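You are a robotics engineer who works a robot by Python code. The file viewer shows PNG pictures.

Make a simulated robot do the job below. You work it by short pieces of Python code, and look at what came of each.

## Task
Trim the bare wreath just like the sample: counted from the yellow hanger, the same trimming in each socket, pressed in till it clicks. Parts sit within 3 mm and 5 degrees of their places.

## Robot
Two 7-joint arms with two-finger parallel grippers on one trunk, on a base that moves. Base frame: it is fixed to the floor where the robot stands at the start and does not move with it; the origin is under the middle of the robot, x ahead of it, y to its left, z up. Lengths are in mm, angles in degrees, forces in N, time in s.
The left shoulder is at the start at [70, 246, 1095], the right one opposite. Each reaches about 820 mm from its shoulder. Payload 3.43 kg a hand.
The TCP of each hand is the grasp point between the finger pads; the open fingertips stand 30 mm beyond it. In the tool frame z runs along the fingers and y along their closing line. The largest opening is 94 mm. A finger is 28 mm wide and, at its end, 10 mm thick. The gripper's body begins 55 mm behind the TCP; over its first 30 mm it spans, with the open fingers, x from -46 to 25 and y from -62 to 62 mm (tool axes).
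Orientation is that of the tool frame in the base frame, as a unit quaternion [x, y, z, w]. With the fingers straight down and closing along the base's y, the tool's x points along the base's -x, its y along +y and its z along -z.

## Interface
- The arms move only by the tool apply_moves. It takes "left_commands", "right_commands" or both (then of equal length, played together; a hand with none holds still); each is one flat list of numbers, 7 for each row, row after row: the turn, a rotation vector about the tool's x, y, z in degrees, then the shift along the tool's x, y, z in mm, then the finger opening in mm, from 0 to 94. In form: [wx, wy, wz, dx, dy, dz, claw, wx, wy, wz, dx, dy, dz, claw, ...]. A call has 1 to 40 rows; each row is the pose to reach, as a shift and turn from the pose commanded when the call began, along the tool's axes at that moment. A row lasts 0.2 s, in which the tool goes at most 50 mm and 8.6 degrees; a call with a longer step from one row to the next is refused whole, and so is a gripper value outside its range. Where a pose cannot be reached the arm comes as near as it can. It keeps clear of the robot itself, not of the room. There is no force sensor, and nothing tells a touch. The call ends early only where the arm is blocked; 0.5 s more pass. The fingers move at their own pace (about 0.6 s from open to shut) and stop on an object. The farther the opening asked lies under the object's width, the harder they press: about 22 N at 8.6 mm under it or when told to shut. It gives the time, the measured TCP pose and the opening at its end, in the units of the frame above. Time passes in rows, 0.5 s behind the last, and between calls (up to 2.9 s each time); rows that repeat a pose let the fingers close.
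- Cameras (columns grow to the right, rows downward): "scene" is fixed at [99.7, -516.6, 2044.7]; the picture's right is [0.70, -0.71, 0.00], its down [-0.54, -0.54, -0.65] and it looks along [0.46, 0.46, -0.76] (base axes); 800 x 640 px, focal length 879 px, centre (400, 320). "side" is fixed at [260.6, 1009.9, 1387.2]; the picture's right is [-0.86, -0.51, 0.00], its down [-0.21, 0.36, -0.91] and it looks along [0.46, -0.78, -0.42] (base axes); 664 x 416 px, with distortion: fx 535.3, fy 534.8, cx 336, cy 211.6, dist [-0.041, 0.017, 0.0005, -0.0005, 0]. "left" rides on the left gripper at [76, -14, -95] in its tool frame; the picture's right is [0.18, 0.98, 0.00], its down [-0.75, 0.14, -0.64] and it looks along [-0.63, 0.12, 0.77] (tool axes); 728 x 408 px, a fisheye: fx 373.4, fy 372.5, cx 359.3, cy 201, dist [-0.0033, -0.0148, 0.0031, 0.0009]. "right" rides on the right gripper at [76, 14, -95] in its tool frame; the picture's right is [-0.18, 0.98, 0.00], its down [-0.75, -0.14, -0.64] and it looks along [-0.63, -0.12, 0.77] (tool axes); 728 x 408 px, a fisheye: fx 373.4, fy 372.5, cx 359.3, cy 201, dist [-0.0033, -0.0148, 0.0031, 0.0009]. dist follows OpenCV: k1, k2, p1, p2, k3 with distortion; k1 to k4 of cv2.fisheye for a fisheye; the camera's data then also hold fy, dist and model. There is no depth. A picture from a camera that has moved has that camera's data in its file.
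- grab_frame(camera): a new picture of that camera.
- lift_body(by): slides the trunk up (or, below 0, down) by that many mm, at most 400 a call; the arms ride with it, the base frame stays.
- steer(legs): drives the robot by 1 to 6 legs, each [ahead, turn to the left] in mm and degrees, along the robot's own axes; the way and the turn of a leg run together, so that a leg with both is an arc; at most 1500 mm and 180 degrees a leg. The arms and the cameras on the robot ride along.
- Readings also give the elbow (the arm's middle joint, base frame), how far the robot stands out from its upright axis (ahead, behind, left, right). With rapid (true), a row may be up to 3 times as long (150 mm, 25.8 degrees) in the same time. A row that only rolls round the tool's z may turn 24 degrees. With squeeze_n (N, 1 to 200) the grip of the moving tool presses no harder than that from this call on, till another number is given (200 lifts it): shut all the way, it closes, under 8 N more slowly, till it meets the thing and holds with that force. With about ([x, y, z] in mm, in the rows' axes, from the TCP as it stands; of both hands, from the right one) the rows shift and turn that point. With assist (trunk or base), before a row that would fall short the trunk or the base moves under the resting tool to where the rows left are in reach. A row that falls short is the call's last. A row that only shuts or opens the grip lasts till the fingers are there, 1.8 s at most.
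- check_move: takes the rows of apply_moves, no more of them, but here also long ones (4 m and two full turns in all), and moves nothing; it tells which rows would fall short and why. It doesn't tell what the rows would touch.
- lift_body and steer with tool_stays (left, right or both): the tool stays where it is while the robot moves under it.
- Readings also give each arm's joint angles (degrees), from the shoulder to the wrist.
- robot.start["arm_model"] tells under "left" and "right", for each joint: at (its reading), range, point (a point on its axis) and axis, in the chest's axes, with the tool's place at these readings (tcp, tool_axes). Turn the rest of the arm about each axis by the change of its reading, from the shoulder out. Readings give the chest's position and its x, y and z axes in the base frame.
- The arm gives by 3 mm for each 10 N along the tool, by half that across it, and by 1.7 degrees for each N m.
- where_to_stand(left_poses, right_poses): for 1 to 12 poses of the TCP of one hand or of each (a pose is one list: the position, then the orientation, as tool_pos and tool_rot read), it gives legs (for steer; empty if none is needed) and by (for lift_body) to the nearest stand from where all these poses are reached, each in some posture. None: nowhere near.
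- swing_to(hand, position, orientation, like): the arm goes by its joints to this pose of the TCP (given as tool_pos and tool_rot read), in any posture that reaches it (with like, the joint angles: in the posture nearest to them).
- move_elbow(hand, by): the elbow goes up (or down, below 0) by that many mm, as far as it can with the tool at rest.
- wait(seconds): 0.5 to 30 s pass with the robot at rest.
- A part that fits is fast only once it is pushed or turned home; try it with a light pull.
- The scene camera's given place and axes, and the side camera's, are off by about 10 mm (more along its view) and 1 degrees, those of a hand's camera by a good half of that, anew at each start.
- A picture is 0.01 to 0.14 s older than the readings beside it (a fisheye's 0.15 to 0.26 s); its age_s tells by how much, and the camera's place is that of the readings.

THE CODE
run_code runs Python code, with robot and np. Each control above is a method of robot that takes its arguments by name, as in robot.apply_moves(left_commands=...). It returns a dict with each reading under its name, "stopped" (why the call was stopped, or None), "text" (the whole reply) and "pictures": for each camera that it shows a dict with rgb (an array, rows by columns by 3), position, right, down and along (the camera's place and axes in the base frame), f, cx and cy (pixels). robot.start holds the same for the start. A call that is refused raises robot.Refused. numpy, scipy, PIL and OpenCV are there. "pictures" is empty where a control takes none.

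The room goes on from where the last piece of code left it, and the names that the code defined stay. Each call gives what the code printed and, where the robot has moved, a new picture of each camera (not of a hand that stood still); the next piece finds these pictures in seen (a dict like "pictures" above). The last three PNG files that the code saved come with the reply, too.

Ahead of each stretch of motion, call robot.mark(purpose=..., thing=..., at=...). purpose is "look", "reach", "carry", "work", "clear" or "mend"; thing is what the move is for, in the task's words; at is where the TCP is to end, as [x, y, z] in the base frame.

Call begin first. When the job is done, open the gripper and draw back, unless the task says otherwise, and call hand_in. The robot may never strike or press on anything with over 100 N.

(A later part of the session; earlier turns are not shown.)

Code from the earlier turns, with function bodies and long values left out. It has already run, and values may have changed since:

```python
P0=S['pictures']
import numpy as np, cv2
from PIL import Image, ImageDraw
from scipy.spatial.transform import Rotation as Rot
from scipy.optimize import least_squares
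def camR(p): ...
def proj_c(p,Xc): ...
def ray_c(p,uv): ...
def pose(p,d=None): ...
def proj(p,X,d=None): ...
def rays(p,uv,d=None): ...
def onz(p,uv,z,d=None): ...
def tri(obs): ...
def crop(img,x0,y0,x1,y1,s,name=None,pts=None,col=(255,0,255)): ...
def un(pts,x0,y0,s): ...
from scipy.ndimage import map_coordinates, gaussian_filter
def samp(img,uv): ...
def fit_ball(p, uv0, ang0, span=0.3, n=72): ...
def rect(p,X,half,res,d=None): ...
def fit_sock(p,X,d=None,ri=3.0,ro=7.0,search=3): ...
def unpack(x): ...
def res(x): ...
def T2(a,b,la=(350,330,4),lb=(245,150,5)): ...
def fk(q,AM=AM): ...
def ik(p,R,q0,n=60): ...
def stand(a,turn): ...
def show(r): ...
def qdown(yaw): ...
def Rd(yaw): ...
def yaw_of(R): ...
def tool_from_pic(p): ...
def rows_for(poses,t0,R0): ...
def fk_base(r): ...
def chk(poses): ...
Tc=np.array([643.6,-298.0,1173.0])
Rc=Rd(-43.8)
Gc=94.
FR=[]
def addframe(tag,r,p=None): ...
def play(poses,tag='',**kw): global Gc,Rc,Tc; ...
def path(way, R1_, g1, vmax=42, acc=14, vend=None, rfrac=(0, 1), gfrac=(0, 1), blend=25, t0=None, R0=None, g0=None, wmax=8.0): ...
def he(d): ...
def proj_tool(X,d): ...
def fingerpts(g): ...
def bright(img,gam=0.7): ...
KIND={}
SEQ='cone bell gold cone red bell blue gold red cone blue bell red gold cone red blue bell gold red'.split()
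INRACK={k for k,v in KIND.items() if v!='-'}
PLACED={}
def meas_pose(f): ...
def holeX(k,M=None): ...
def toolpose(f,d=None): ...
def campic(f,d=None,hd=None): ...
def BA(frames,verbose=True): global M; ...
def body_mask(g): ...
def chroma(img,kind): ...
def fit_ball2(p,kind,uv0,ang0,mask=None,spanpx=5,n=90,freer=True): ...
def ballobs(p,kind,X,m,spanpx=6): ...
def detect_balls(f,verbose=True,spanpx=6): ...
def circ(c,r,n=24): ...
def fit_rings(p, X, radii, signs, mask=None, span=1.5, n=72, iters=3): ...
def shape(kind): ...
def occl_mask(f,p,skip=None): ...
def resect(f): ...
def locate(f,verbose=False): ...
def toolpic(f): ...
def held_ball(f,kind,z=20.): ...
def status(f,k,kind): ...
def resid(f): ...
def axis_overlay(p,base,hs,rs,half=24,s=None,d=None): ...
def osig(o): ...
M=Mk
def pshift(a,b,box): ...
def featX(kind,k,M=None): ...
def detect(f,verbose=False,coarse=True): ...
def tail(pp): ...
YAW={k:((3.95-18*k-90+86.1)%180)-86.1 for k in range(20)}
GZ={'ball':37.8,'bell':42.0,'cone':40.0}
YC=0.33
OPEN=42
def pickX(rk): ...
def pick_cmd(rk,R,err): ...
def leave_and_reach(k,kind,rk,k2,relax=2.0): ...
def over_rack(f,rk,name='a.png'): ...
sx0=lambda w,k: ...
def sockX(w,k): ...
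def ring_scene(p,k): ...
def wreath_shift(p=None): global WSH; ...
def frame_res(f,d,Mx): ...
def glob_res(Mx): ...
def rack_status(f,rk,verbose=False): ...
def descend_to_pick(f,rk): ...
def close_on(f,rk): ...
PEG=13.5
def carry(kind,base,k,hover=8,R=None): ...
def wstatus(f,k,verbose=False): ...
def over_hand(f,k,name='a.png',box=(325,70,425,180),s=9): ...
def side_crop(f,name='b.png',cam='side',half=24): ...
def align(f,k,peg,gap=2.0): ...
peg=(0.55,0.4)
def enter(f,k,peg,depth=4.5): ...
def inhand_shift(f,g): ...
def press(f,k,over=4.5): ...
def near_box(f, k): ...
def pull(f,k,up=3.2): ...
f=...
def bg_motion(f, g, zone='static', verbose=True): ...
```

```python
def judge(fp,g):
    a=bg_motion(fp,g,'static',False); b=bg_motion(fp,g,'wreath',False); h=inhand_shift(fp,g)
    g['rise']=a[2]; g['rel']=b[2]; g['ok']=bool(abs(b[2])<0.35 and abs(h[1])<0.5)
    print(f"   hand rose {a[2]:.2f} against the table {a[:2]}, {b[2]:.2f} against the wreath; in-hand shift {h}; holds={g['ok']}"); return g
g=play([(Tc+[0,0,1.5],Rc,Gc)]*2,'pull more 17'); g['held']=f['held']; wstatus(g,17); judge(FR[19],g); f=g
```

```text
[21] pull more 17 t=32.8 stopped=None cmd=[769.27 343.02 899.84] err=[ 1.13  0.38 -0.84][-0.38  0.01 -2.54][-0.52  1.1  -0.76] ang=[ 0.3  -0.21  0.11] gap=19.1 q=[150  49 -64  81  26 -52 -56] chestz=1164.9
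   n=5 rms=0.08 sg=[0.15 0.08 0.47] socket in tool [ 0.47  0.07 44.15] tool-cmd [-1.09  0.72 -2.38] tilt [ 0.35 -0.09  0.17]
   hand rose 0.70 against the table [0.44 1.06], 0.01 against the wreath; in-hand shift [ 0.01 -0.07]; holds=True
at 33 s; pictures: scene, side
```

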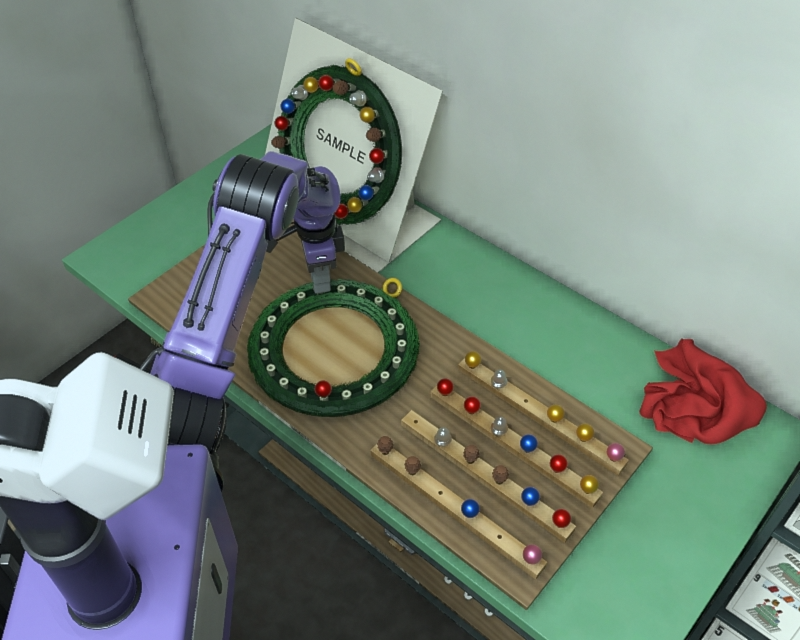

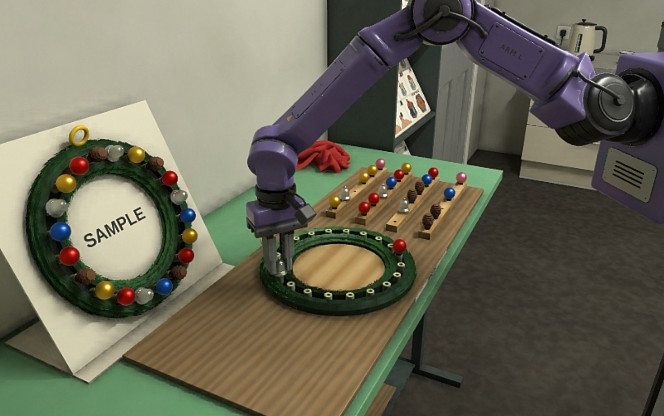

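```python
GZ['bell']=43.5; ERR_R=np.array([-1.2,-0.8,0.9]); ERR_W=np.array([-1.5,-0.6,0.6])
def leave_and_reach(k,kind,rk,k2,relax=3.0):
    robot.mark(purpose='clear',thing=f'{kind} in socket {k}',at=list((Tc+[0,0,40]).round(1)))
    T=Tc-[0,0,relax]
    play([(T,Rc,Gc),(T,Rc,OPEN)],'open'); PLACED[k]=kind
    R=Rd(YAW[k2]); tgt=pick_cmd(rk,R,ERR_R)
    robot.mark(purpose='reach',thing=f'{KIND[rk]} in the rack, for socket {k2}',at=list(tgt.round(1)))
    f=play(tail(path([np.r_[Tc[:2],952],np.r_[tgt[:2],952],tgt+[0,0,16]],R,OPEN,rfrac=(0.2,0.85),blend=20)),f'over rack {rk}')
    wreath_shift(); return rack_status(f,rk)
def fetch(k,kind,rk,k2):
    assert KIND[rk]==SEQ[k2] and rk in INRACK and k2 not in PLACED and k2!=k
    f=leave_and_reach(k,kind,rk,k2)
    assert len(f['ob'])>=4 and np.linalg.norm(f['inhand'][:2])<4,'look first'
    f=descend_to_pick(f,rk); return f
f=fetch(17,'bell',(1,1),5); over_rack(f,(1,1))
```

```text
[22] open t=33.5 stopped=None cmd=[769.27 343.02 896.84] err=[-0.87  0.58  0.96][-1.01  1.22 -0.26][-1.02  0.71  2.16] ang=[0.14 0.08 0.  ] gap=42.1 q=[150  49 -63  81  26 -52 -56] chestz=1164.9
[23] over rack (1, 1) t=37.1 stopped=None cmd=[691.22 -30.73 903.66] err=[ 0.08  0.53 -1.36][-1.54 -0.09 -0.75][ 0.56  0.03 -0.03] ang=[0.11 0.   0.06] gap=42.1 q=[137  -2 -30 115  51 -39   0] chestz=1165.1
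   wreath shift [0.4  1.04 0.25] n 5 rms 0.09
   n=11 rms=0.10 sg=[0.09 0.13 0.1 ] base in tool [ 0.89  0.45 58.42] tool-cmd [-0.32 -0.87 -0.18] tilt [ 0.01 -0.02  0.06]
[24] at (1, 1) t=38.1 stopped=None cmd=[690.32 -30.67 888.74] err=[-0.72  0.37 -0.04][-0.61 -0.52 -0.66][1.2  0.2  0.97] ang=[0.11 0.   0.06] gap=42.1 q=[135   0 -29 115  51 -36  -1] chestz=1165.1
   n=9 rms=0.05 sg=[0.09 0.23 0.09] base in tool [ 0.67  0.4  44.9 ] tool-cmd [ 0.33 -0.88  1.22] tilt [-0.01 -0.04 -0.02]
at 38 s; pictures: scene, left, side, a.png
```

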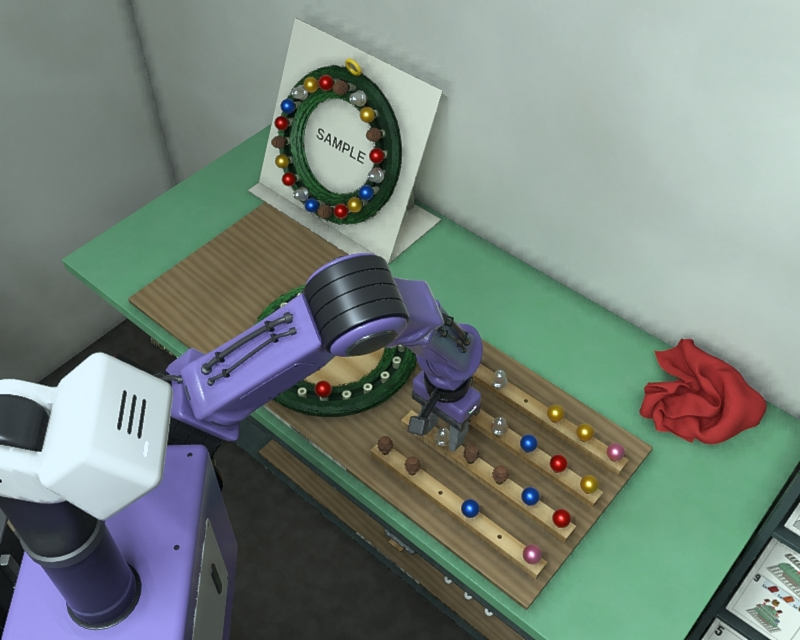

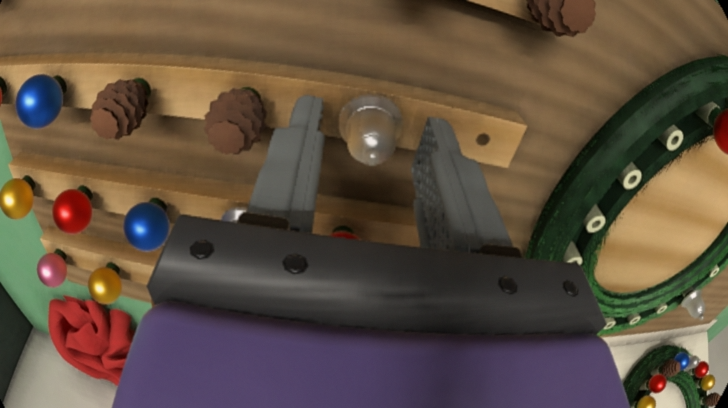

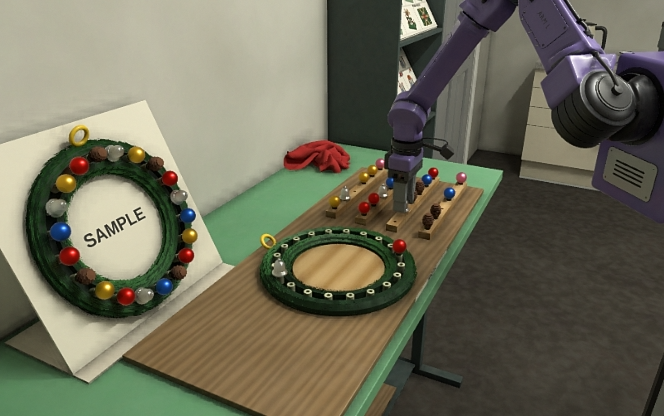

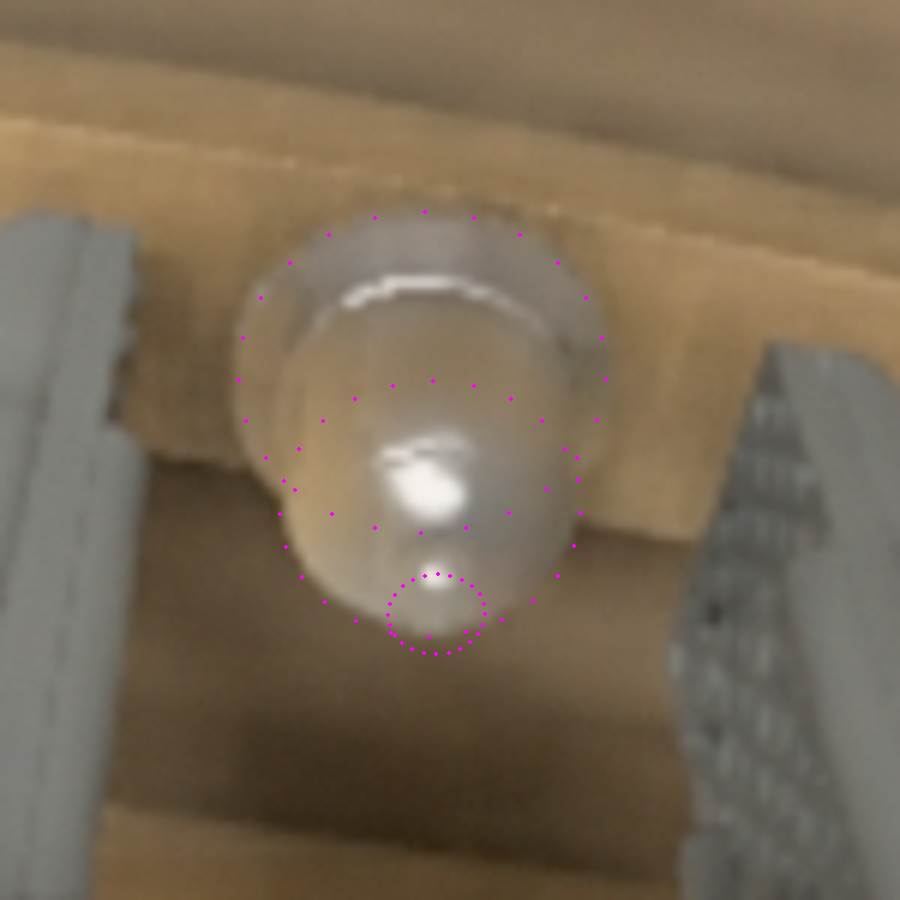

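```python
def montage(ims,name='a.png',h=700):
    ims=[im.resize((int(im.width*h/im.height),h)) for im in ims]; W=Image.new('RGB',(sum(i.width for i in ims),h)); x=0
    for im in ims: W.paste(im,(x,0)); x+=im.width
    W.save(name)
fc=close_on(f,(1,1)); i1=over_rack(fc,(1,1),None)
f=carry('bell',fc['inhand'],5); resid(f)
montage([i1,over_hand(f,5,None)],h=800)
```

```text
[25] closed (1, 1) t=38.7 stopped=None cmd=[690.32 -30.67 888.74] err=[-0.82  0.27 -0.34][-0.74 -0.62 -0.88][ 0.4   0.04 -0.03] ang=[0.11 0.   0.06] gap=19.5 q=[135   0 -29 115  51 -36  -1] chestz=1165.1
   n=11 rms=0.10 sg=[0.08 0.11 0.09] base in tool [ 0.03 -0.   43.24] tool-cmd [-0.31 -0.5  -0.44] tilt [-0.03 -0.02 -0.  ]
[26] over 5 t=41.8 stopped=None cmd=[714.73 123.08 917.47] err=[-1.23 -1.68  0.13][-1.3  -1.23 -0.7 ][-0.57 -0.54  0.06] ang=[ 0.    0.   -0.17] gap=19.6 q=[143  15 -47 114  43 -40 -17] chestz=1164.6
   n=7 rms=0.04 sg=[0.11 0.07 0.19] socket in tool [ 0.24  0.92 63.74] tool-cmd [-1.23 -1.49 -0.4 ] tilt [-0.02 -0.    0.  ]
     sock 3 [-0.06 -0.01];     sock 6 [0.04 0.02];     sock 12 [0.   0.08];     sock 13 [-0.01  0.02];     sock 14 [-0.   -0.03];     sock 15 [ 0.02 -0.1 ];     sock 16 [0.04 0.01];
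at 42 s; pictures: scene, left, side, a.png
```

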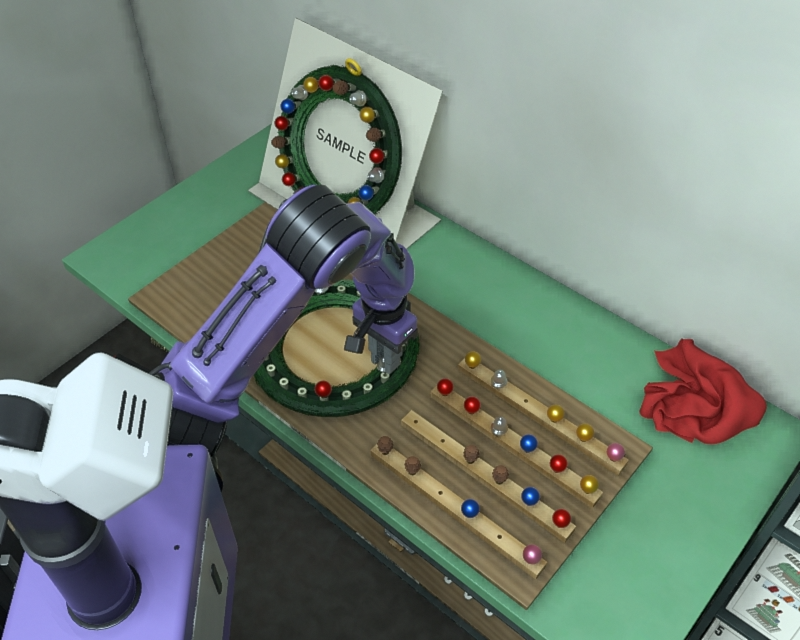

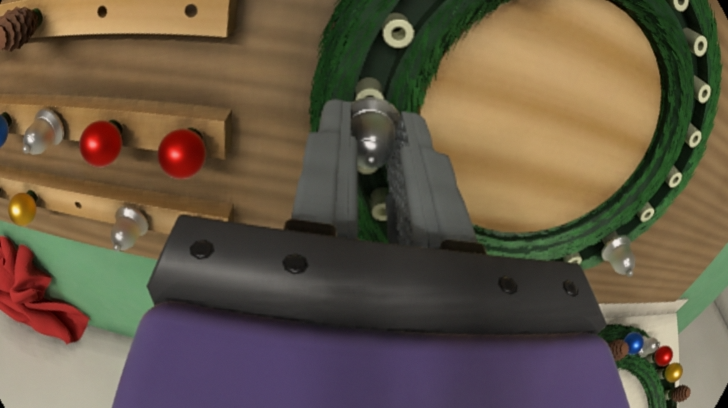

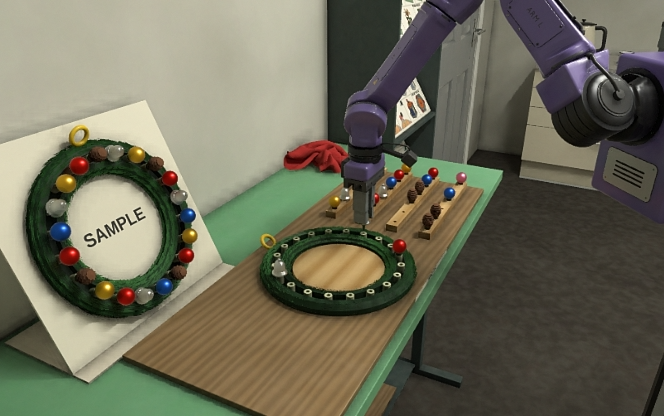

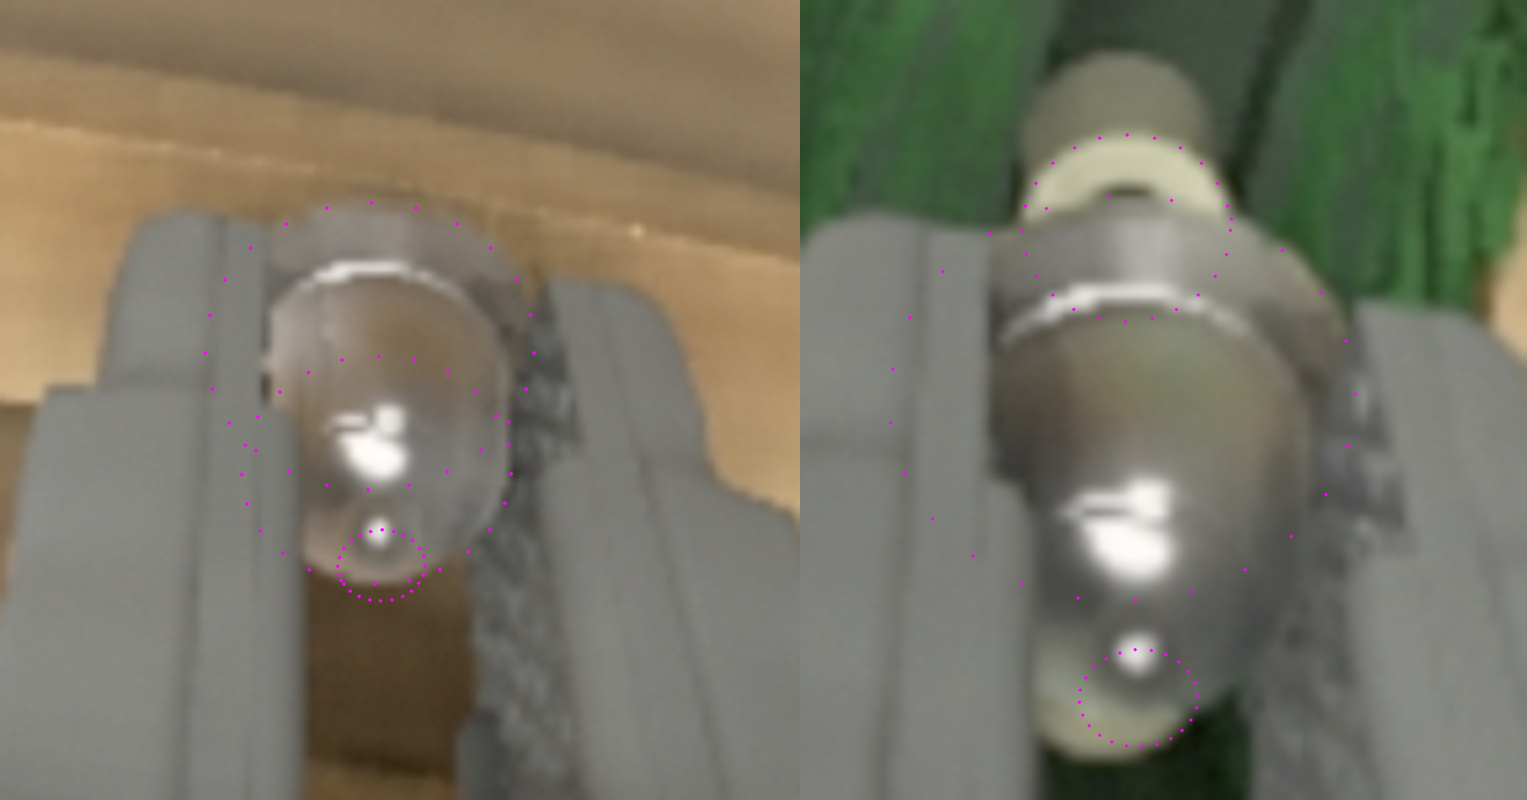

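```python
def tail(pp):
    a,b=pp[-2],pp[-1]; d=b[0]-a[0]; L=np.linalg.norm(d)
    return pp[:-1]+[(b[0]-d/L*min(0.7,0.3*L),b[1],b[2]),(b[0]-d/L*0.15,b[1],b[2]),b,b]
def glide(lat,dz,prof,tag,g=None):
    T0=Tc.copy(); g=Gc if g is None else g
    return play([(T0+np.r_[lat[:2],0]*a+np.array([0,0,dz])*c,Rc,g) for a,c in prof],tag)
def descend_to_pick(f,rk):
    t,R=toolpose(f); d=R@(f['inhand']-[0,YC,GZ[shape(KIND[rk])]])
    return rack_status(glide(d,d[2],((0.8,0.35),(1,0.8),(1,0.97),(1,0.995),(1,1),(1,1)),f'at {rk}'),rk)
def align(f,k,peg,gap=2.0):
    t,R=toolpose(f); b=f['held'][1]; d=R@(f['sock']-[peg[0],peg[1],b[2]+PEG+gap])
    g=glide(d,d[2],((0.85,0.55),(1,0.95),(1,0.99),(1,1),(1,1)),f'aligned {k}'); g['held']=f['held']; return wstatus(g,k)
def enter(f,k,peg,depth=4.5):
    kind,b=f['held']; robot.mark(purpose='work',thing=f'{kind} into socket {k}',at=list((sockX(M['w'],k)+[0,0,b[2]]).round(1)))
    t,R=toolpose(f); d=R@(f['sock']-[peg[0],peg[1],b[2]+PEG-depth]); free=Tc[2]-f['sock'][2]
    g=glide(d*0.85,d[2],((1,0.15),(1,0.55),(1,0.93),(1,0.99),(1,1),(1,1)),f'enter {k}'); g['held']=f['held']; wstatus(g,k); g['free']=free
    g['lag']=g['sock'][2]-(b[2]+PEG-depth); g['slip']=inhand_shift(f,g); print('   lag',round(g['lag'],2),'in-hand shift',g['slip']); return g
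def press(f,k,over=4.5):
    kind,b=f['held']; t,R=toolpose(f); L=Tc[2]-(f['free']+b[2]); D_=L+over
    lat=R@(f['sock']-[b[0],YC,f['sock'][2]])*0.6
    g=glide(lat,-D_,((0.6,0.4*L/D_),(1,0.85*L/D_),(1,(L+0.6*over)/D_),(1,1),(1,1),(1,1)),f'press {k}'); g['held']=f['held']; wstatus(g,k)
    g['zero']=f['free']+g['sock'][2]; g['gap']=g['sock'][2]-b[2]; print('   collar gap',round(g['gap'],2),'give',round(g['zero']-Tc[2],2),'in-hand shift',inhand_shift(f,g)); return g
def pull(f,k,up=3.0):
    g=glide(np.zeros(3),f['zero']+up-Tc[2],((0,0.5),(0,0.9),(0,1),(0,1),(0,1)),f'pull {k}'); g['held']=f['held']; wstatus(g,k); return judge(f,g)
def insert(f,k,peg):
    e=f['sock'][:2]-peg
    if np.linalg.norm(e)>0.45: f=align(f,k,peg); e=f['sock'][:2]-peg
    print('   offset before entering',e)
    if np.linalg.norm(e)>1.2: print('STOP: not lined up'); return f
    f=enter(f,k,peg)
    if abs(f['lag'])>1.5 or np.abs(f['slip']).max()>1.0: print('STOP: entry doubtful'); return f
    f=press(f,k)
    if f['gap']>1.5: print('STOP: not down'); return f
    return pull(f,k)
f=insert(f,5,np.array([0.05,0.25])); over_hand(f,5,s=7)
```

```text
[27] aligned 5 t=42.9 stopped=None cmd=[714.49 123.74 912.47] err=[-0.09 -1.54 -0.37][-0.75 -1.16  0.07][ 0.54 -0.97  0.27] ang=[0.11 0.   0.06] gap=19.6 q=[142  16 -47 114  43 -39 -17] chestz=1164.6
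   n=8 rms=0.05 sg=[0.1  0.07 0.17] socket in tool [ 0.39  0.52 58.6 ] tool-cmd [-0.89 -1.78 -0.55] tilt [ 0.03 -0.02  0.07]
   offset before entering [0.34 0.27]
[28] enter 5 t=44.2 stopped=None cmd=[714.19 123.94 906.12] err=[0.21 1.36 0.88][-0.45 -1.16  0.13][ 0.72 -0.83  1.04] ang=[-0.12  0.11 -0.05] gap=19.6 q=[142  17 -46 114  43 -38 -18] chestz=1164.6
   n=7 rms=0.04 sg=[0.1  0.06 0.19] socket in tool [ 0.66  0.21 53.36] tool-cmd [-0.25 -1.59  0.57] tilt [-0.05  0.07  0.02]
   lag 1.12 in-hand shift [ 0.01 -0.02]
[29] press 5 t=45.5 stopped=None cmd=[713.82 123.85 892.62] err=[ 0.18 -1.05  4.68][-1.55 -1.96  2.76][-0.07 -0.01  4.66] ang=[-0.22 -0.24  0.06] gap=19.6 q=[140  18 -46 113  45 -37 -20] chestz=1164.9
   n=6 rms=0.05 sg=[0.1  0.05 0.19] socket in tool [ 0.24  0.32 43.21] tool-cmd [-0.56 -1.52  3.91] tilt [-0.21 -0.26 -0.02]
   collar gap -0.04 give 4.46 in-hand shift [-0.   0.1]
[30] pull 5 t=46.6 stopped=None cmd=[713.82 123.85 900.09] err=[ 2.58 -1.65 -0.69][ 0.57 -2.25 -1.52][ 0.36 -0.47 -1.06] ang=[-0.34 -0.01 -0.05] gap=19.6 q=[141  17 -46 113  45 -37 -19] chestz=1163.8
   n=6 rms=0.07 sg=[0.11 0.06 0.22] socket in tool [ 0.22  0.27 43.4 ] tool-cmd [-0.45 -1.66 -3.36] tilt [ 0.04 -0.09 -0.1 ]
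   hand rose 1.75 against the table [ 0.54 -1.48], 0.02 against the wreath; in-hand shift [ 0.02 -0.07]; holds=True
at 47 s; pictures: scene, left, side, a.png
```

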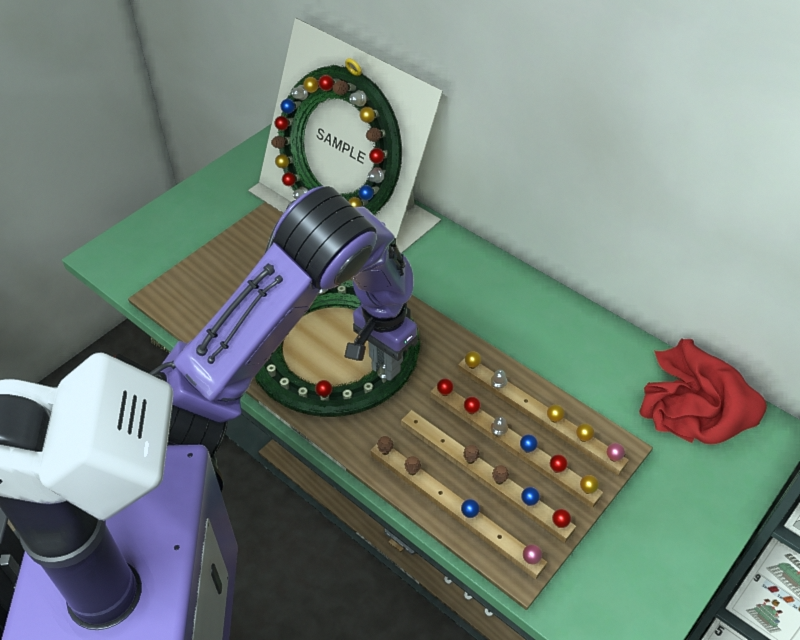

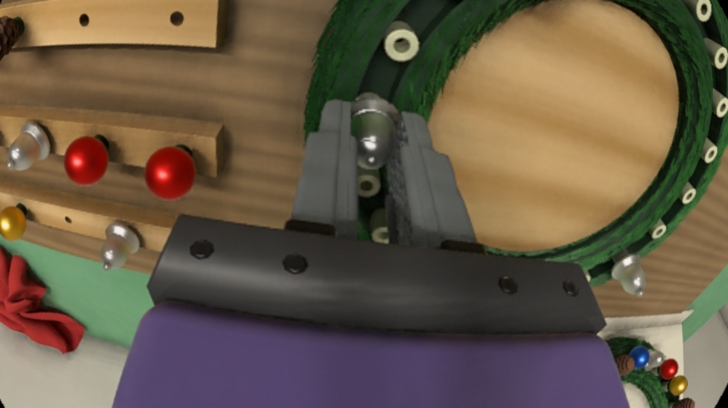

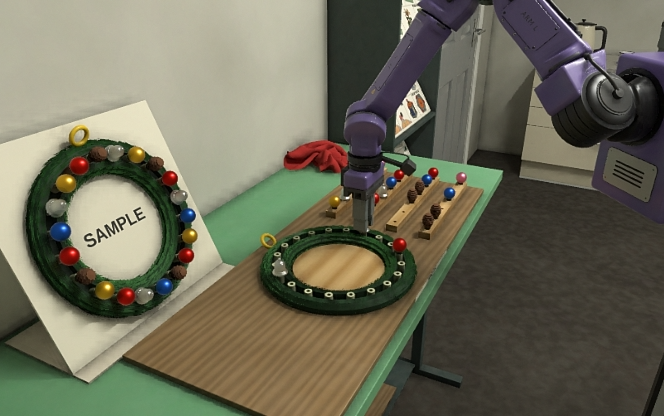

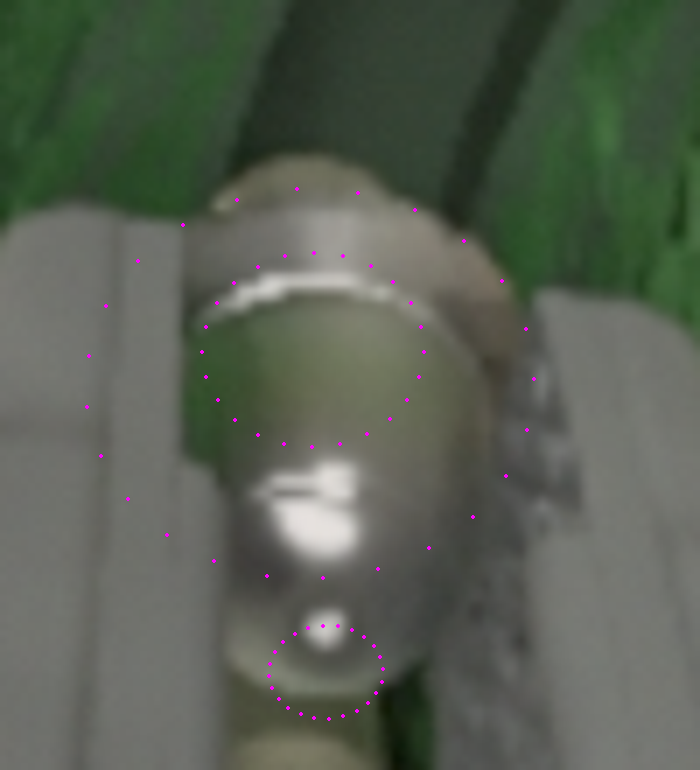

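```python
ERR_R=np.array([-0.6,-0.7,0.0]); ERR_W=np.array([-1.2,-1.0,0.0])
f=fetch(5,'bell',(2,2),1); i0=over_rack(f,(2,2),None)
if abs(f['inhand'][1]-YC)<0.8 and abs(f['inhand'][0])<1.5 and abs(f['inhand'][2]-43.8)<1.5:
    fc=close_on(f,(2,2)); i1=over_rack(fc,(2,2),None)
    f=carry('bell',fc['inhand'],1); resid(f)
    montage([i0,i1,over_hand(f,1,None)],h=600)
else: montage([i0])
```

```text
[31] open t=47.5 stopped=None cmd=[713.82 123.85 897.09] err=[-0.22 -0.35  0.51][-0.33 -1.07 -0.6 ][-0.31  0.96  0.25] ang=[0.11 0.   0.06] gap=42.5 q=[140  17 -46 114  44 -37 -19] chestz=1163.9
[32] over rack (2, 2) t=51.9 stopped=None cmd=[769.45 -81.44 904.56] err=[-2.35  0.14  0.94][-2.   -0.57 -0.82][-1.73  0.49  0.52] ang=[ 0.16 -0.02 -0.08] gap=42.5 q=[122  -8 -38  93  66 -58  81] chestz=1165.4
   wreath shift [0.74 0.17 0.41] n 6 rms 0.11
   n=5 rms=0.09 sg=[0.16 0.13 0.15] base in tool [ 0.06  0.64 59.44] tool-cmd [-0.35 -0.83 -0.06] tilt [ 0.11 -0.06 -0.21]
[33] at (2, 2) t=53.2 stopped=None cmd=[769.16 -81.4  888.62] err=[-1.26 -0.2   0.88][-2.27 -0.58 -1.23][-0.88  0.22 -0.17] ang=[ 0.16 -0.02 -0.08] gap=42.5 q=[120  -7 -38  92  66 -56  80] chestz=1165.4
   n=4 rms=0.10 sg=[0.17 0.1  0.15] base in tool [-0.35  0.72 43.44] tool-cmd [-0.03 -1.3  -0.12] tilt [ 0.15 -0.03 -0.16]
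[34] closed (2, 2) t=53.8 stopped=None cmd=[769.16 -81.4  888.62] err=[-1.16 -0.2   0.78][-2.07 -0.57 -1.23][-0.79  0.79 -0.33] ang=[ 0.16 -0.02 -0.08] gap=19.1 q=[120  -7 -38  92  66 -56  80] chestz=1165.4
   n=4 rms=0.10 sg=[0.17 0.1  0.15] base in tool [-0.26  0.83 43.42] tool-cmd [ 0.11 -1.23 -0.14] tilt [ 0.13 -0.01 -0.16]
[35] over 1 t=57.3 stopped=None cmd=[823.39 213.42 918.24] err=[-1.89 -0.02 -1.54][-0.36 -1.14 -1.31][-0.7  -0.06 -0.82] ang=[ 0.16 -0.02 -0.08] gap=8.8 q=[125  28 -56  82  58 -62  54] chestz=1163.8
   n=6 rms=0.04 sg=[0.1  0.15 0.49] socket in tool [-0.72  0.88 63.87] tool-cmd [-1.25 -1.65 -1.05] tilt [ 0.17  0.01 -0.23]
     sock 2 [-0.    0.02];     sock 9 [-0.05  0.03];     sock 10 [-0.01  0.04];     sock 11 [ 0.05 -0.04];     sock 12 [ 0.09 -0.1 ];     sock 13 [-0.07  0.04];
at 57 s; pictures: scene, left, side, a.png
```

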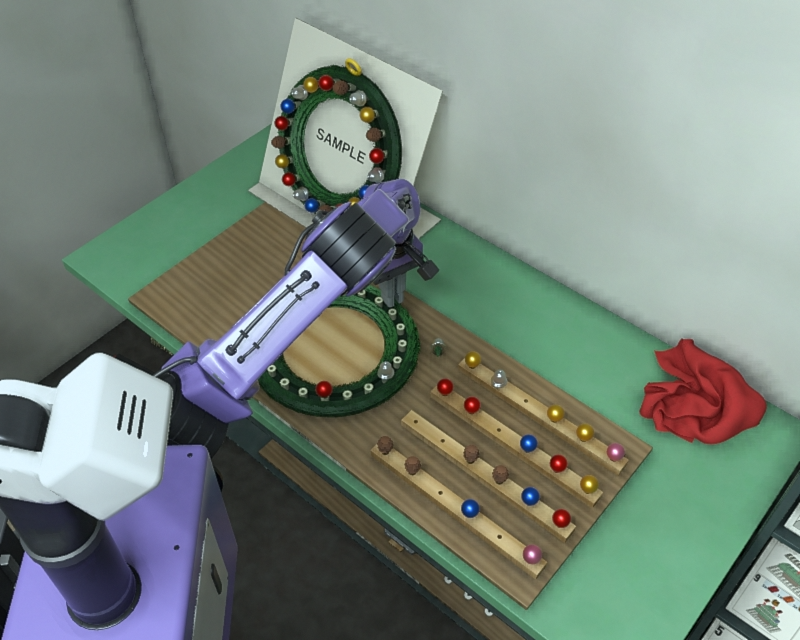

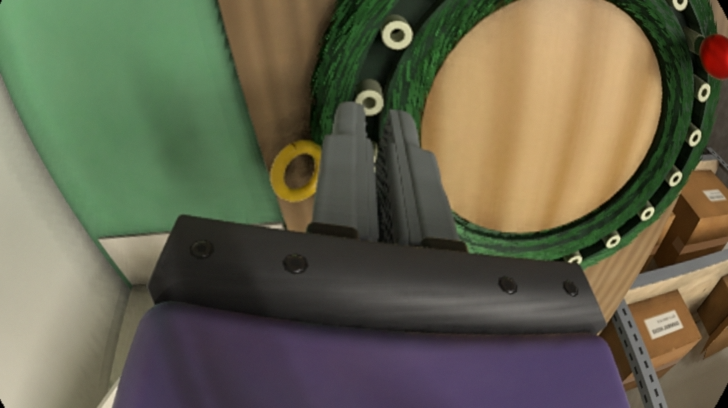

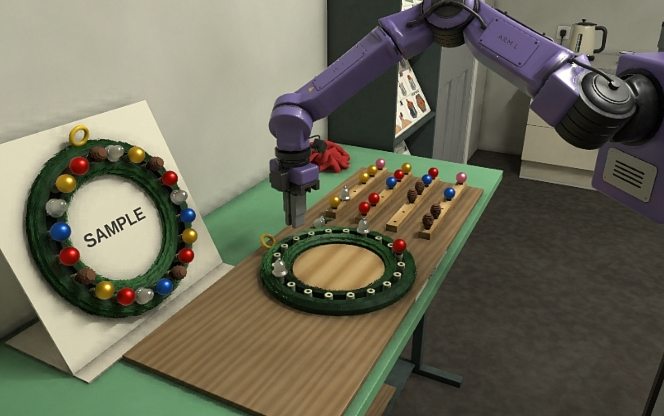

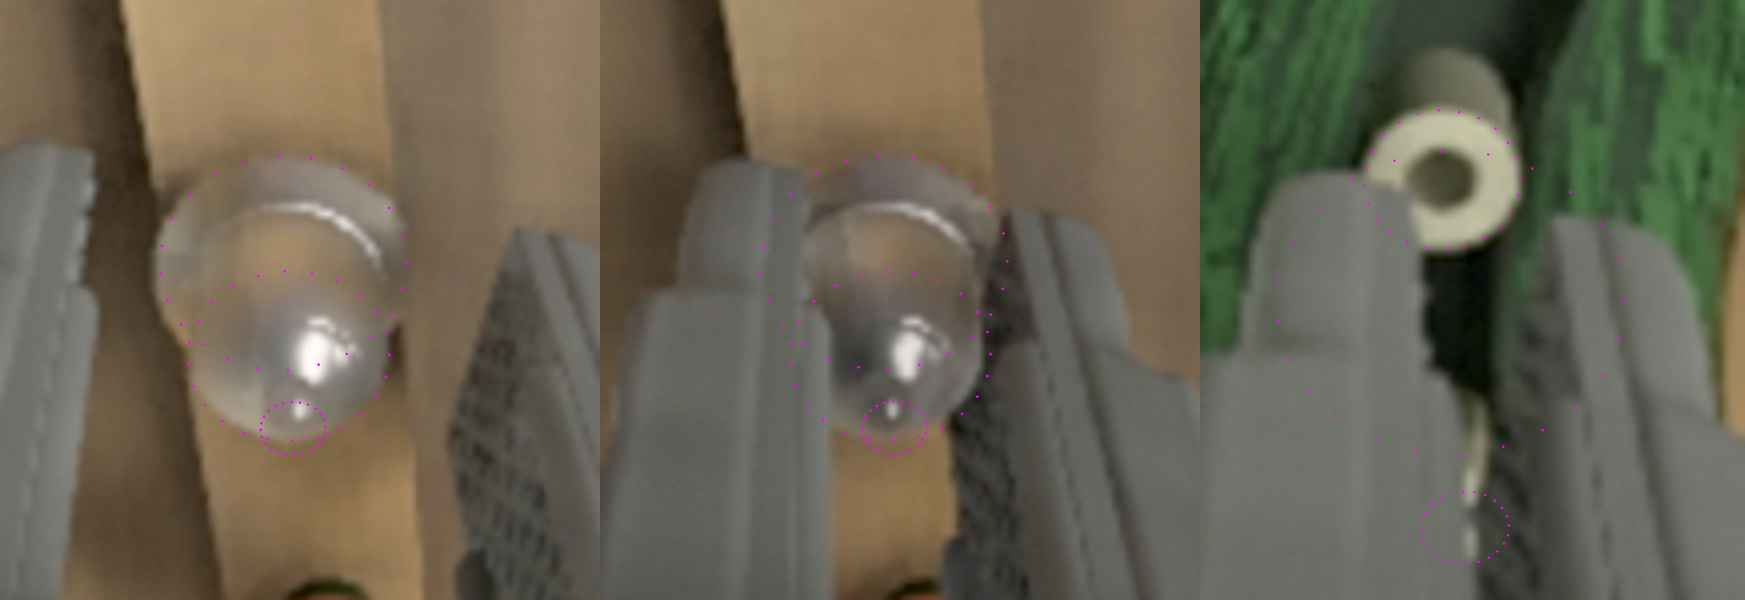

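```python
def avgframe(c,n=6):
    ps=[robot.grab_frame(camera=c)['pictures'][c] for i in range(n)]; p=dict(ps[0]); p['rgb']=np.mean([q['rgb'] for q in ps],0).round().astype(np.uint8); return p
pS=avgframe('scene'); pD=avgframe('side')
crop(bright(pS['rgb'],0.8),412,322,466,372,18,'a.png'); crop(bright(pD['rgb'],0.8),297,197,347,243,18,'b.png')
print(tri([(pS,[[438,347]],M['scene']),(pD,[[320,221]],M['side'])]))
crop(pS['rgb'],380,290,660,580,3.5,'c.png')
```

```text
[828.64 105.56 842.49]
at 57 s; pictures: a.png, b.png, c.png
```

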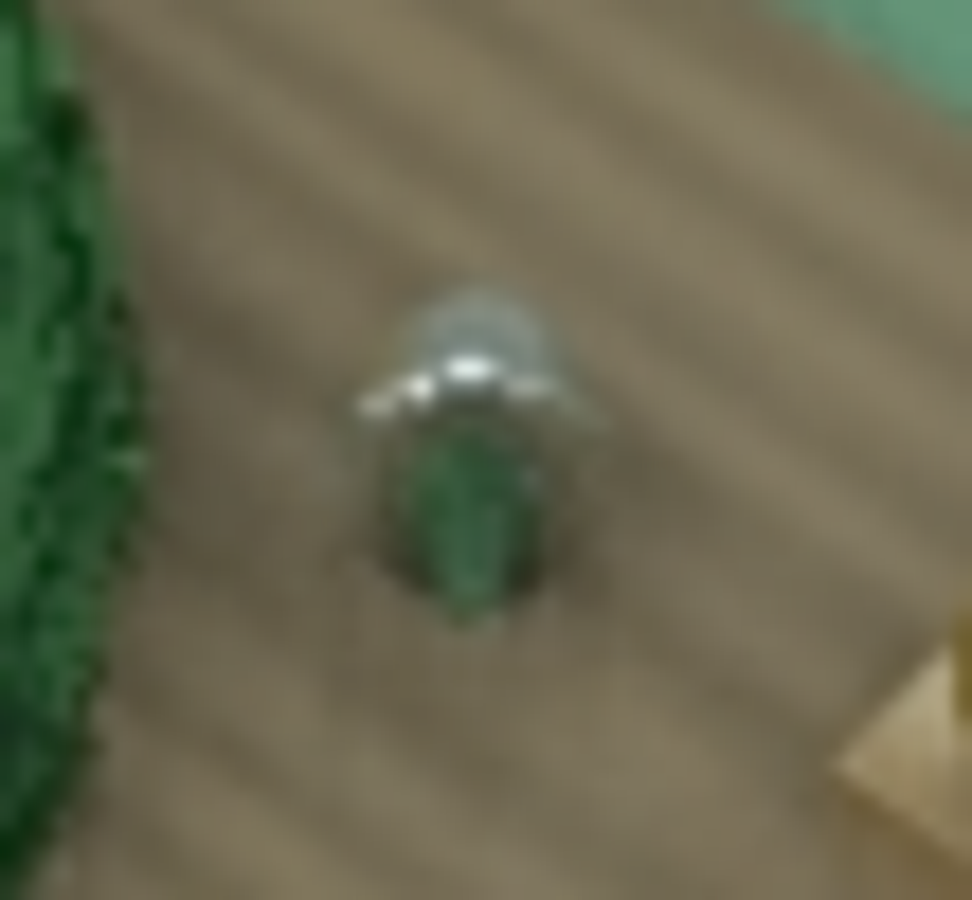

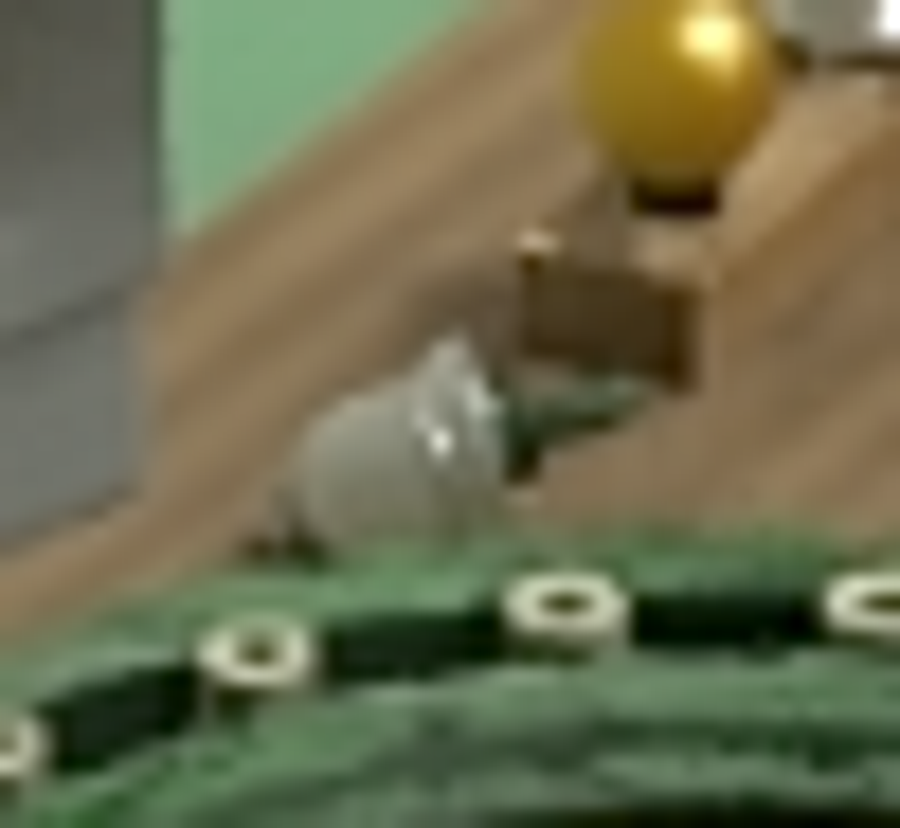

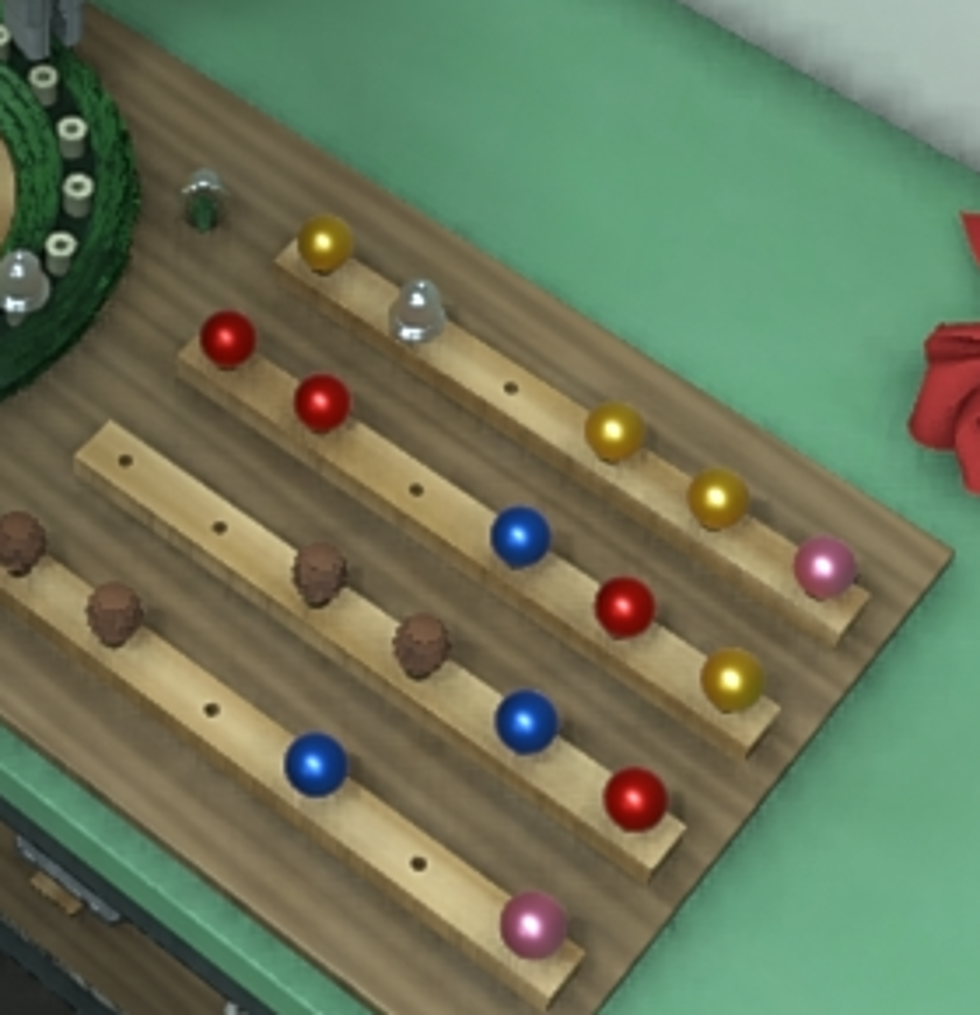

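```python
def T3(a,b): 
    X=tri([(pS,un([a],412,322,18),M['scene']),(pD,un([b],297,197,18),M['side'])]); return X
tipX=T3((468,600),(645,392)); colX=T3((470,490),(510,432)); print('peg tip',tipX,'collar',colX,'dome',T3((478,385),(372,480)))
a=tipX-T3((478,385),(372,480)); print(np.linalg.norm(a),a/np.linalg.norm(a),np.degrees(np.arctan2(a[1],a[0])))
print('board corners',[tri([(P0['scene'],[u],M['scene']),(P0['side'],[v],M['side'])]) for u,v in [((652,448),(364,167.5)),((128,300),(123,354))]][:1])
r=FR[-1]['r']; A=np.array(r['chest axes']).T; cp=np.array(r['chest position']); qn=r['left_joint angles']
def ikb(p,R,q0=None,dz=0,n=120): return ik(A.T@(np.array(p)-cp-[0,0,dz]),A.T@R,qn if q0 is None else q0,n)
def frame(z,x): z=np.array(z,float); z/=np.linalg.norm(z); x=np.array(x,float); x-=z*(x@z); x/=np.linalg.norm(x); return np.stack([x,np.cross(z,x),z],1)
ah=np.array([a[0],a[1],0]); ah/=np.linalg.norm(ah)
Rp=frame(ah*np.sin(np.radians(12))-np.array([0,0,np.cos(np.radians(12))]),-ah); Pp=np.array([845,120,866.])
q0=np.array(qn,float); q0[6]=-140; qp,e=ikb(Pp,Rp,q0); print('pick',qp.round(),round(e,1))
for name,X in(('hole02',holeX((0,2))),('hole04',holeX((0,4))),('sock11',sockX(M['w'],11))):
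    for phi in(-30,-15,0,15,30):
        z=np.array([np.cos(np.radians(phi)),np.sin(np.radians(phi)),0]); R=frame(z,[0,0,1]); P=X+[0,0,27.5]-z*25
        out=[]
        for q0 in(qp,[60,40,-60,110,0,-100,-90],[30,20,0,120,60,100,-90],[30,20,0,120,-90,100,90],[90,60,-60,120,90,-100,90]):
            q,e=ikb(P,R,q0); t_,R_,pp,_=fk(q); ee=np.degrees(np.linalg.norm(Rot.from_matrix(A@R_@R.T).as_rotvec()))
            if e<1 and ee<0.5: out.append((q.round().astype(int).tolist(),(A@pp[3]+cp).round().astype(int).tolist()))
        print(name,phi,out[:3])
```

```text
peg tip [808.36  89.73 849.42] collar [820.97 100.89 845.34] dome [834.24 111.93 840.06]
35.35774819907117 [-0.73 -0.63  0.26] -139.3695729577591
board corners [array([ 921.76, -275.66,  828.48])]
pick [ 130.   56.  -13.   65.    2.  -70. -119.] 0.0
hole02 -30 [([12, 76, 101, 131, 148, -105, -26], [539, 266, 1070]), ([47, 75, 64, 131, -98, 114, 87], [566, 238, 1086]), ([137, 128, -17, 131, 119, -70, -48], [408, 321, 1010])]
hole02 -15 [([-10, 60, 129, 129, 151, -111, -37], [487, 266, 997]), ([18, 66, 99, 129, -102, 128, 68], [540, 233, 1026]), ([147, 138, -26, 129, 127, -86, -54], [387, 287, 961])]
hole02 0 [([-18, 38, 142, 124, 143, -112, -49], [406, 239, 928]), ([1, 50, 122, 124, -112, 135, 50], [485, 222, 958])]
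hole02 15 [([-7, 30, 138, 116, -124, 136, 40], [412, 186, 903])]
hole02 30 [([103, -11, 16, 107, -45, -129, 50], [491, -154, 1200])]
hole04 -30 [([9, 54, 119, 121, 146, -91, -49], [513, 214, 977]), ([46, 57, 78, 121, -85, 112, 78], [579, 163, 1034]), ([9, 54, 119, 121, 146, -91, -49], [513, 214, 977])]
hole04 -15 [([-1, 36, 132, 116, 142, -98, -57], [447, 184, 915]), ([26, 46, 102, 116, -95, 123, 60], [536, 151, 969]), ([-1, 36, 132, 116, 142, -98, -57], [446, 184, 915])]
hole04 0 [([-2, 19, 139, 107, 136, -106, -60], [391, 131, 883]), ([15, 31, 120, 107, -109, 130, 46], [476, 123, 915]), ([-2, 19, 139, 107, 136, -106, -60], [391, 131, 883])]
hole04 15 [([101, -14, 20, 97, -56, -133, 41], [477, -164, 1189]), ([2, 6, 144, 97, 134, -117, -55], [361, 71, 875]), ([10, 15, 132, 97, -124, 135, 37], [419, 76, 887])]
hole04 30 [([98, -16, 19, 84, -41, -136, 36], [468, -170, 1176]), ([12, 1, 143, 84, -140, 143, 31], [381, 19, 885])]
sock11 -30 [([63, 127, 26, 109, 103, -104, 31], [380, 368, 1216]), ([-7, -17, -71, 109, 65, 114, -123], [258, 74, 882]), ([162, 81, -99, 109, -155, 164, 101], [532, 296, 1180])]
sock11 -15 [([66, 130, 23, 118, 115, -102, 20], [362, 371, 1213]), ([17, -18, -53, 118, 47, 120, -127], [332, -7, 888]), ([56, 118, 25, 118, -128, 118, 128], [424, 357, 1212])]
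sock11 0 [([72, 134, 20, 126, 127, -102, 8], [338, 375, 1198]), ([37, -15, -39, 126, 38, 118, -132], [400, -62, 923]), ([65, 123, 21, 126, -117, 117, 119], [397, 367, 1201])]
sock11 15 [([55, -12, -30, 131, 37, 110, -137], [455, -99, 977]), ([82, 139, 17, 131, 139, -105, -3], [309, 376, 1166]), ([55, -12, -30, 131, 37, 110, -137], [455, -99, 977])]
sock11 30 [([70, -9, -24, 134, 43, 97, -143], [494, -120, 1038]), ([95, 146, 14, 134, 150, -112, -14], [279, 368, 1116]), ([70, -9, -24, 134, 43, 97, -143], [494, -120, 1038])]
at 57 s; pictures: none, as the robot has not moved
```

```python
def path2(way,R1_,g1,rfrac=(0,1),t0=None,R0=None,wmax=8.2,nmin=1,**kw):
    R0=Rc if R0 is None else R0; rv=Rot.from_matrix(R1_@R0.T).as_rotvec(); ang=np.degrees(np.linalg.norm(rv))
    dummy=Rot.from_euler('z',ang/2,degrees=True).as_matrix()@Rd(0); dummy0=Rot.from_euler('z',-ang/2,degrees=True).as_matrix()@Rd(0)
    pp=path(way,dummy,g1,t0=t0,R0=dummy0,rfrac=rfrac,wmax=wmax,**kw)
    return [(t,Rot.from_rotvec(rv*((yaw_of(R)+ang/2)/max(ang,1e-9))).as_matrix()@R0,g) for t,R,g in pp]
el=np.radians(15)
Rp=frame(ah*np.sin(el)-np.array([0,0,np.cos(el)]),-ah); Pp=np.array([842,119,866.])
def Rlevel(phi): return frame([np.cos(np.radians(phi)),np.sin(np.radians(phi)),0],[0,0,1])
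for phi in(8,15):
    Rl=Rlevel(phi); Pl=holeX((0,4))+[0,0,27.5]-Rl[:,2]*25
    seq=[((835,125,965),Rd(-50),34),(Pp-Rp[:,2]*45,Rp,34),(Pp,Rp,34),(Pp+[0,0,60],Rp,34)]
    mid=path2([Pp+[0,0,130],Pl+[0,0,110]],Rl,34,t0=Pp+[0,0,60],R0=Rp,g0=34)
    seq+=mid[::2]+[(Pl+[0,0,110],Rl,34),(Pl+[0,0,20],Rl,34),(Pl,Rl,34),(Pl-Rl[:,2]*25,Rl,34)]
    print(phi,len(mid)); chk(seq)
    q=np.array(qp)
    for t,R,g_ in mid+seq[-3:]:
        q,e=ikb(t,R,q,n=25); pp=fk(q)[2]; print('  ',q.round().astype(int),round(e,1),(A@pp[3]+cp).round(),(A@pp[5]+cp).round()) if phi==15 else None
```

```text
8 17
left hand would fall short: row 2, 3, 4, 5, 6, 7, 8, 9, 12 (row 2: joint 7 at its end (1 is at the shoulder); short by 11.0 mm and 49.0 degrees; another posture of the arm reaches the last pose; with assist the robot looks for a place from which the rows are in reach)
15 17
left hand would fall short: row 2, 3, 4, 5, 6, 7, 8, 9, 10, 11, 12, 13, 14, 15, 16, 17 (row 2: joint 7 at its end (1 is at the shoulder); short by 11.0 mm and 49.0 degrees; another posture of the arm reaches the last pose; with assist the robot looks for a place from which the rows are in reach)
   [ 145   52  -22   71    4  -74 -117] 0.0 [ 580.  171. 1287.] [ 869.  145. 1119.]
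   [ 148   46  -29   76    6  -68 -121] 0.0 [ 570.  156. 1313.] [ 856.  138. 1139.]
   [ 151   38  -34   82    9  -62 -125] 0.0 [ 554.  135. 1344.] [ 840.  128. 1168.]
   [ 154   28  -37   92    8  -52 -127] 0.0 [ 530.  106. 1374.] [ 806.   97. 1183.]
   [ 155   21  -35  103    2  -39 -125] 0.0 [ 509.   80. 1394.] [ 767.   61. 1180.]
   [ 155   13  -33  112   -7  -28 -118] 0.0 [ 488.   50. 1406.] [ 727.   25. 1172.]
   [ 154    4  -30  119  -16  -18 -107] 0.0 [ 462.    6. 1411.] [ 687.  -10. 1162.]
   [150  -9 -27 125 -25  -9 -92] 0.0 [ 427.  -53. 1401.] [ 648.  -45. 1148.]
   [146 -23 -25 129 -32  -4 -76] 8.0 [ 386. -108. 1374.] [ 613.  -73. 1129.]
   [144 -23 -20 131 -49  -5 -46] 51.4 [ 389. -114. 1367.] [ 591.  -81. 1101.]
   [149   0   4 131 -85 -62   0] 0.0 [ 455.  -34. 1398.] [ 540. -141. 1092.]
   [142   9  15 129 -80 -89  10] 0.0 [ 502.  -23. 1372.] [ 510. -169. 1070.]
   [ 135    8   21  126  -74 -104   18] 0.0 [ 511.  -49. 1349.] [ 482. -196. 1049.]
   [ 130    2   25  121  -67 -114   24] 0.0 [ 500.  -82. 1330.] [ 456. -222. 1028.]
   [ 127   -4   27  117  -60 -121   28] 0.0 [ 484. -110. 1314.] [ 436. -244. 1010.]
   [ 124   -9   27  114  -56 -127   31] 0.0 [ 471. -128. 1301.] [ 424. -256.  995.]
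   [ 123  -12   26  112  -53 -130   34] 0.0 [ 463. -139. 1293.] [ 419. -260.  983.]
   [ 105  -14   21  100  -56 -133   40] 0.0 [ 476. -162. 1209.] [ 419. -260.  893.]
   [ 101  -14   20   97  -56 -133   41] 0.0 [ 477. -164. 1189.] [ 419. -260.  873.]
   [ 101  -17   22   96  -52 -136   43] 0.0 [ 464. -171. 1187.] [ 395. -266.  873.]
at 57 s; pictures: scene, side
```

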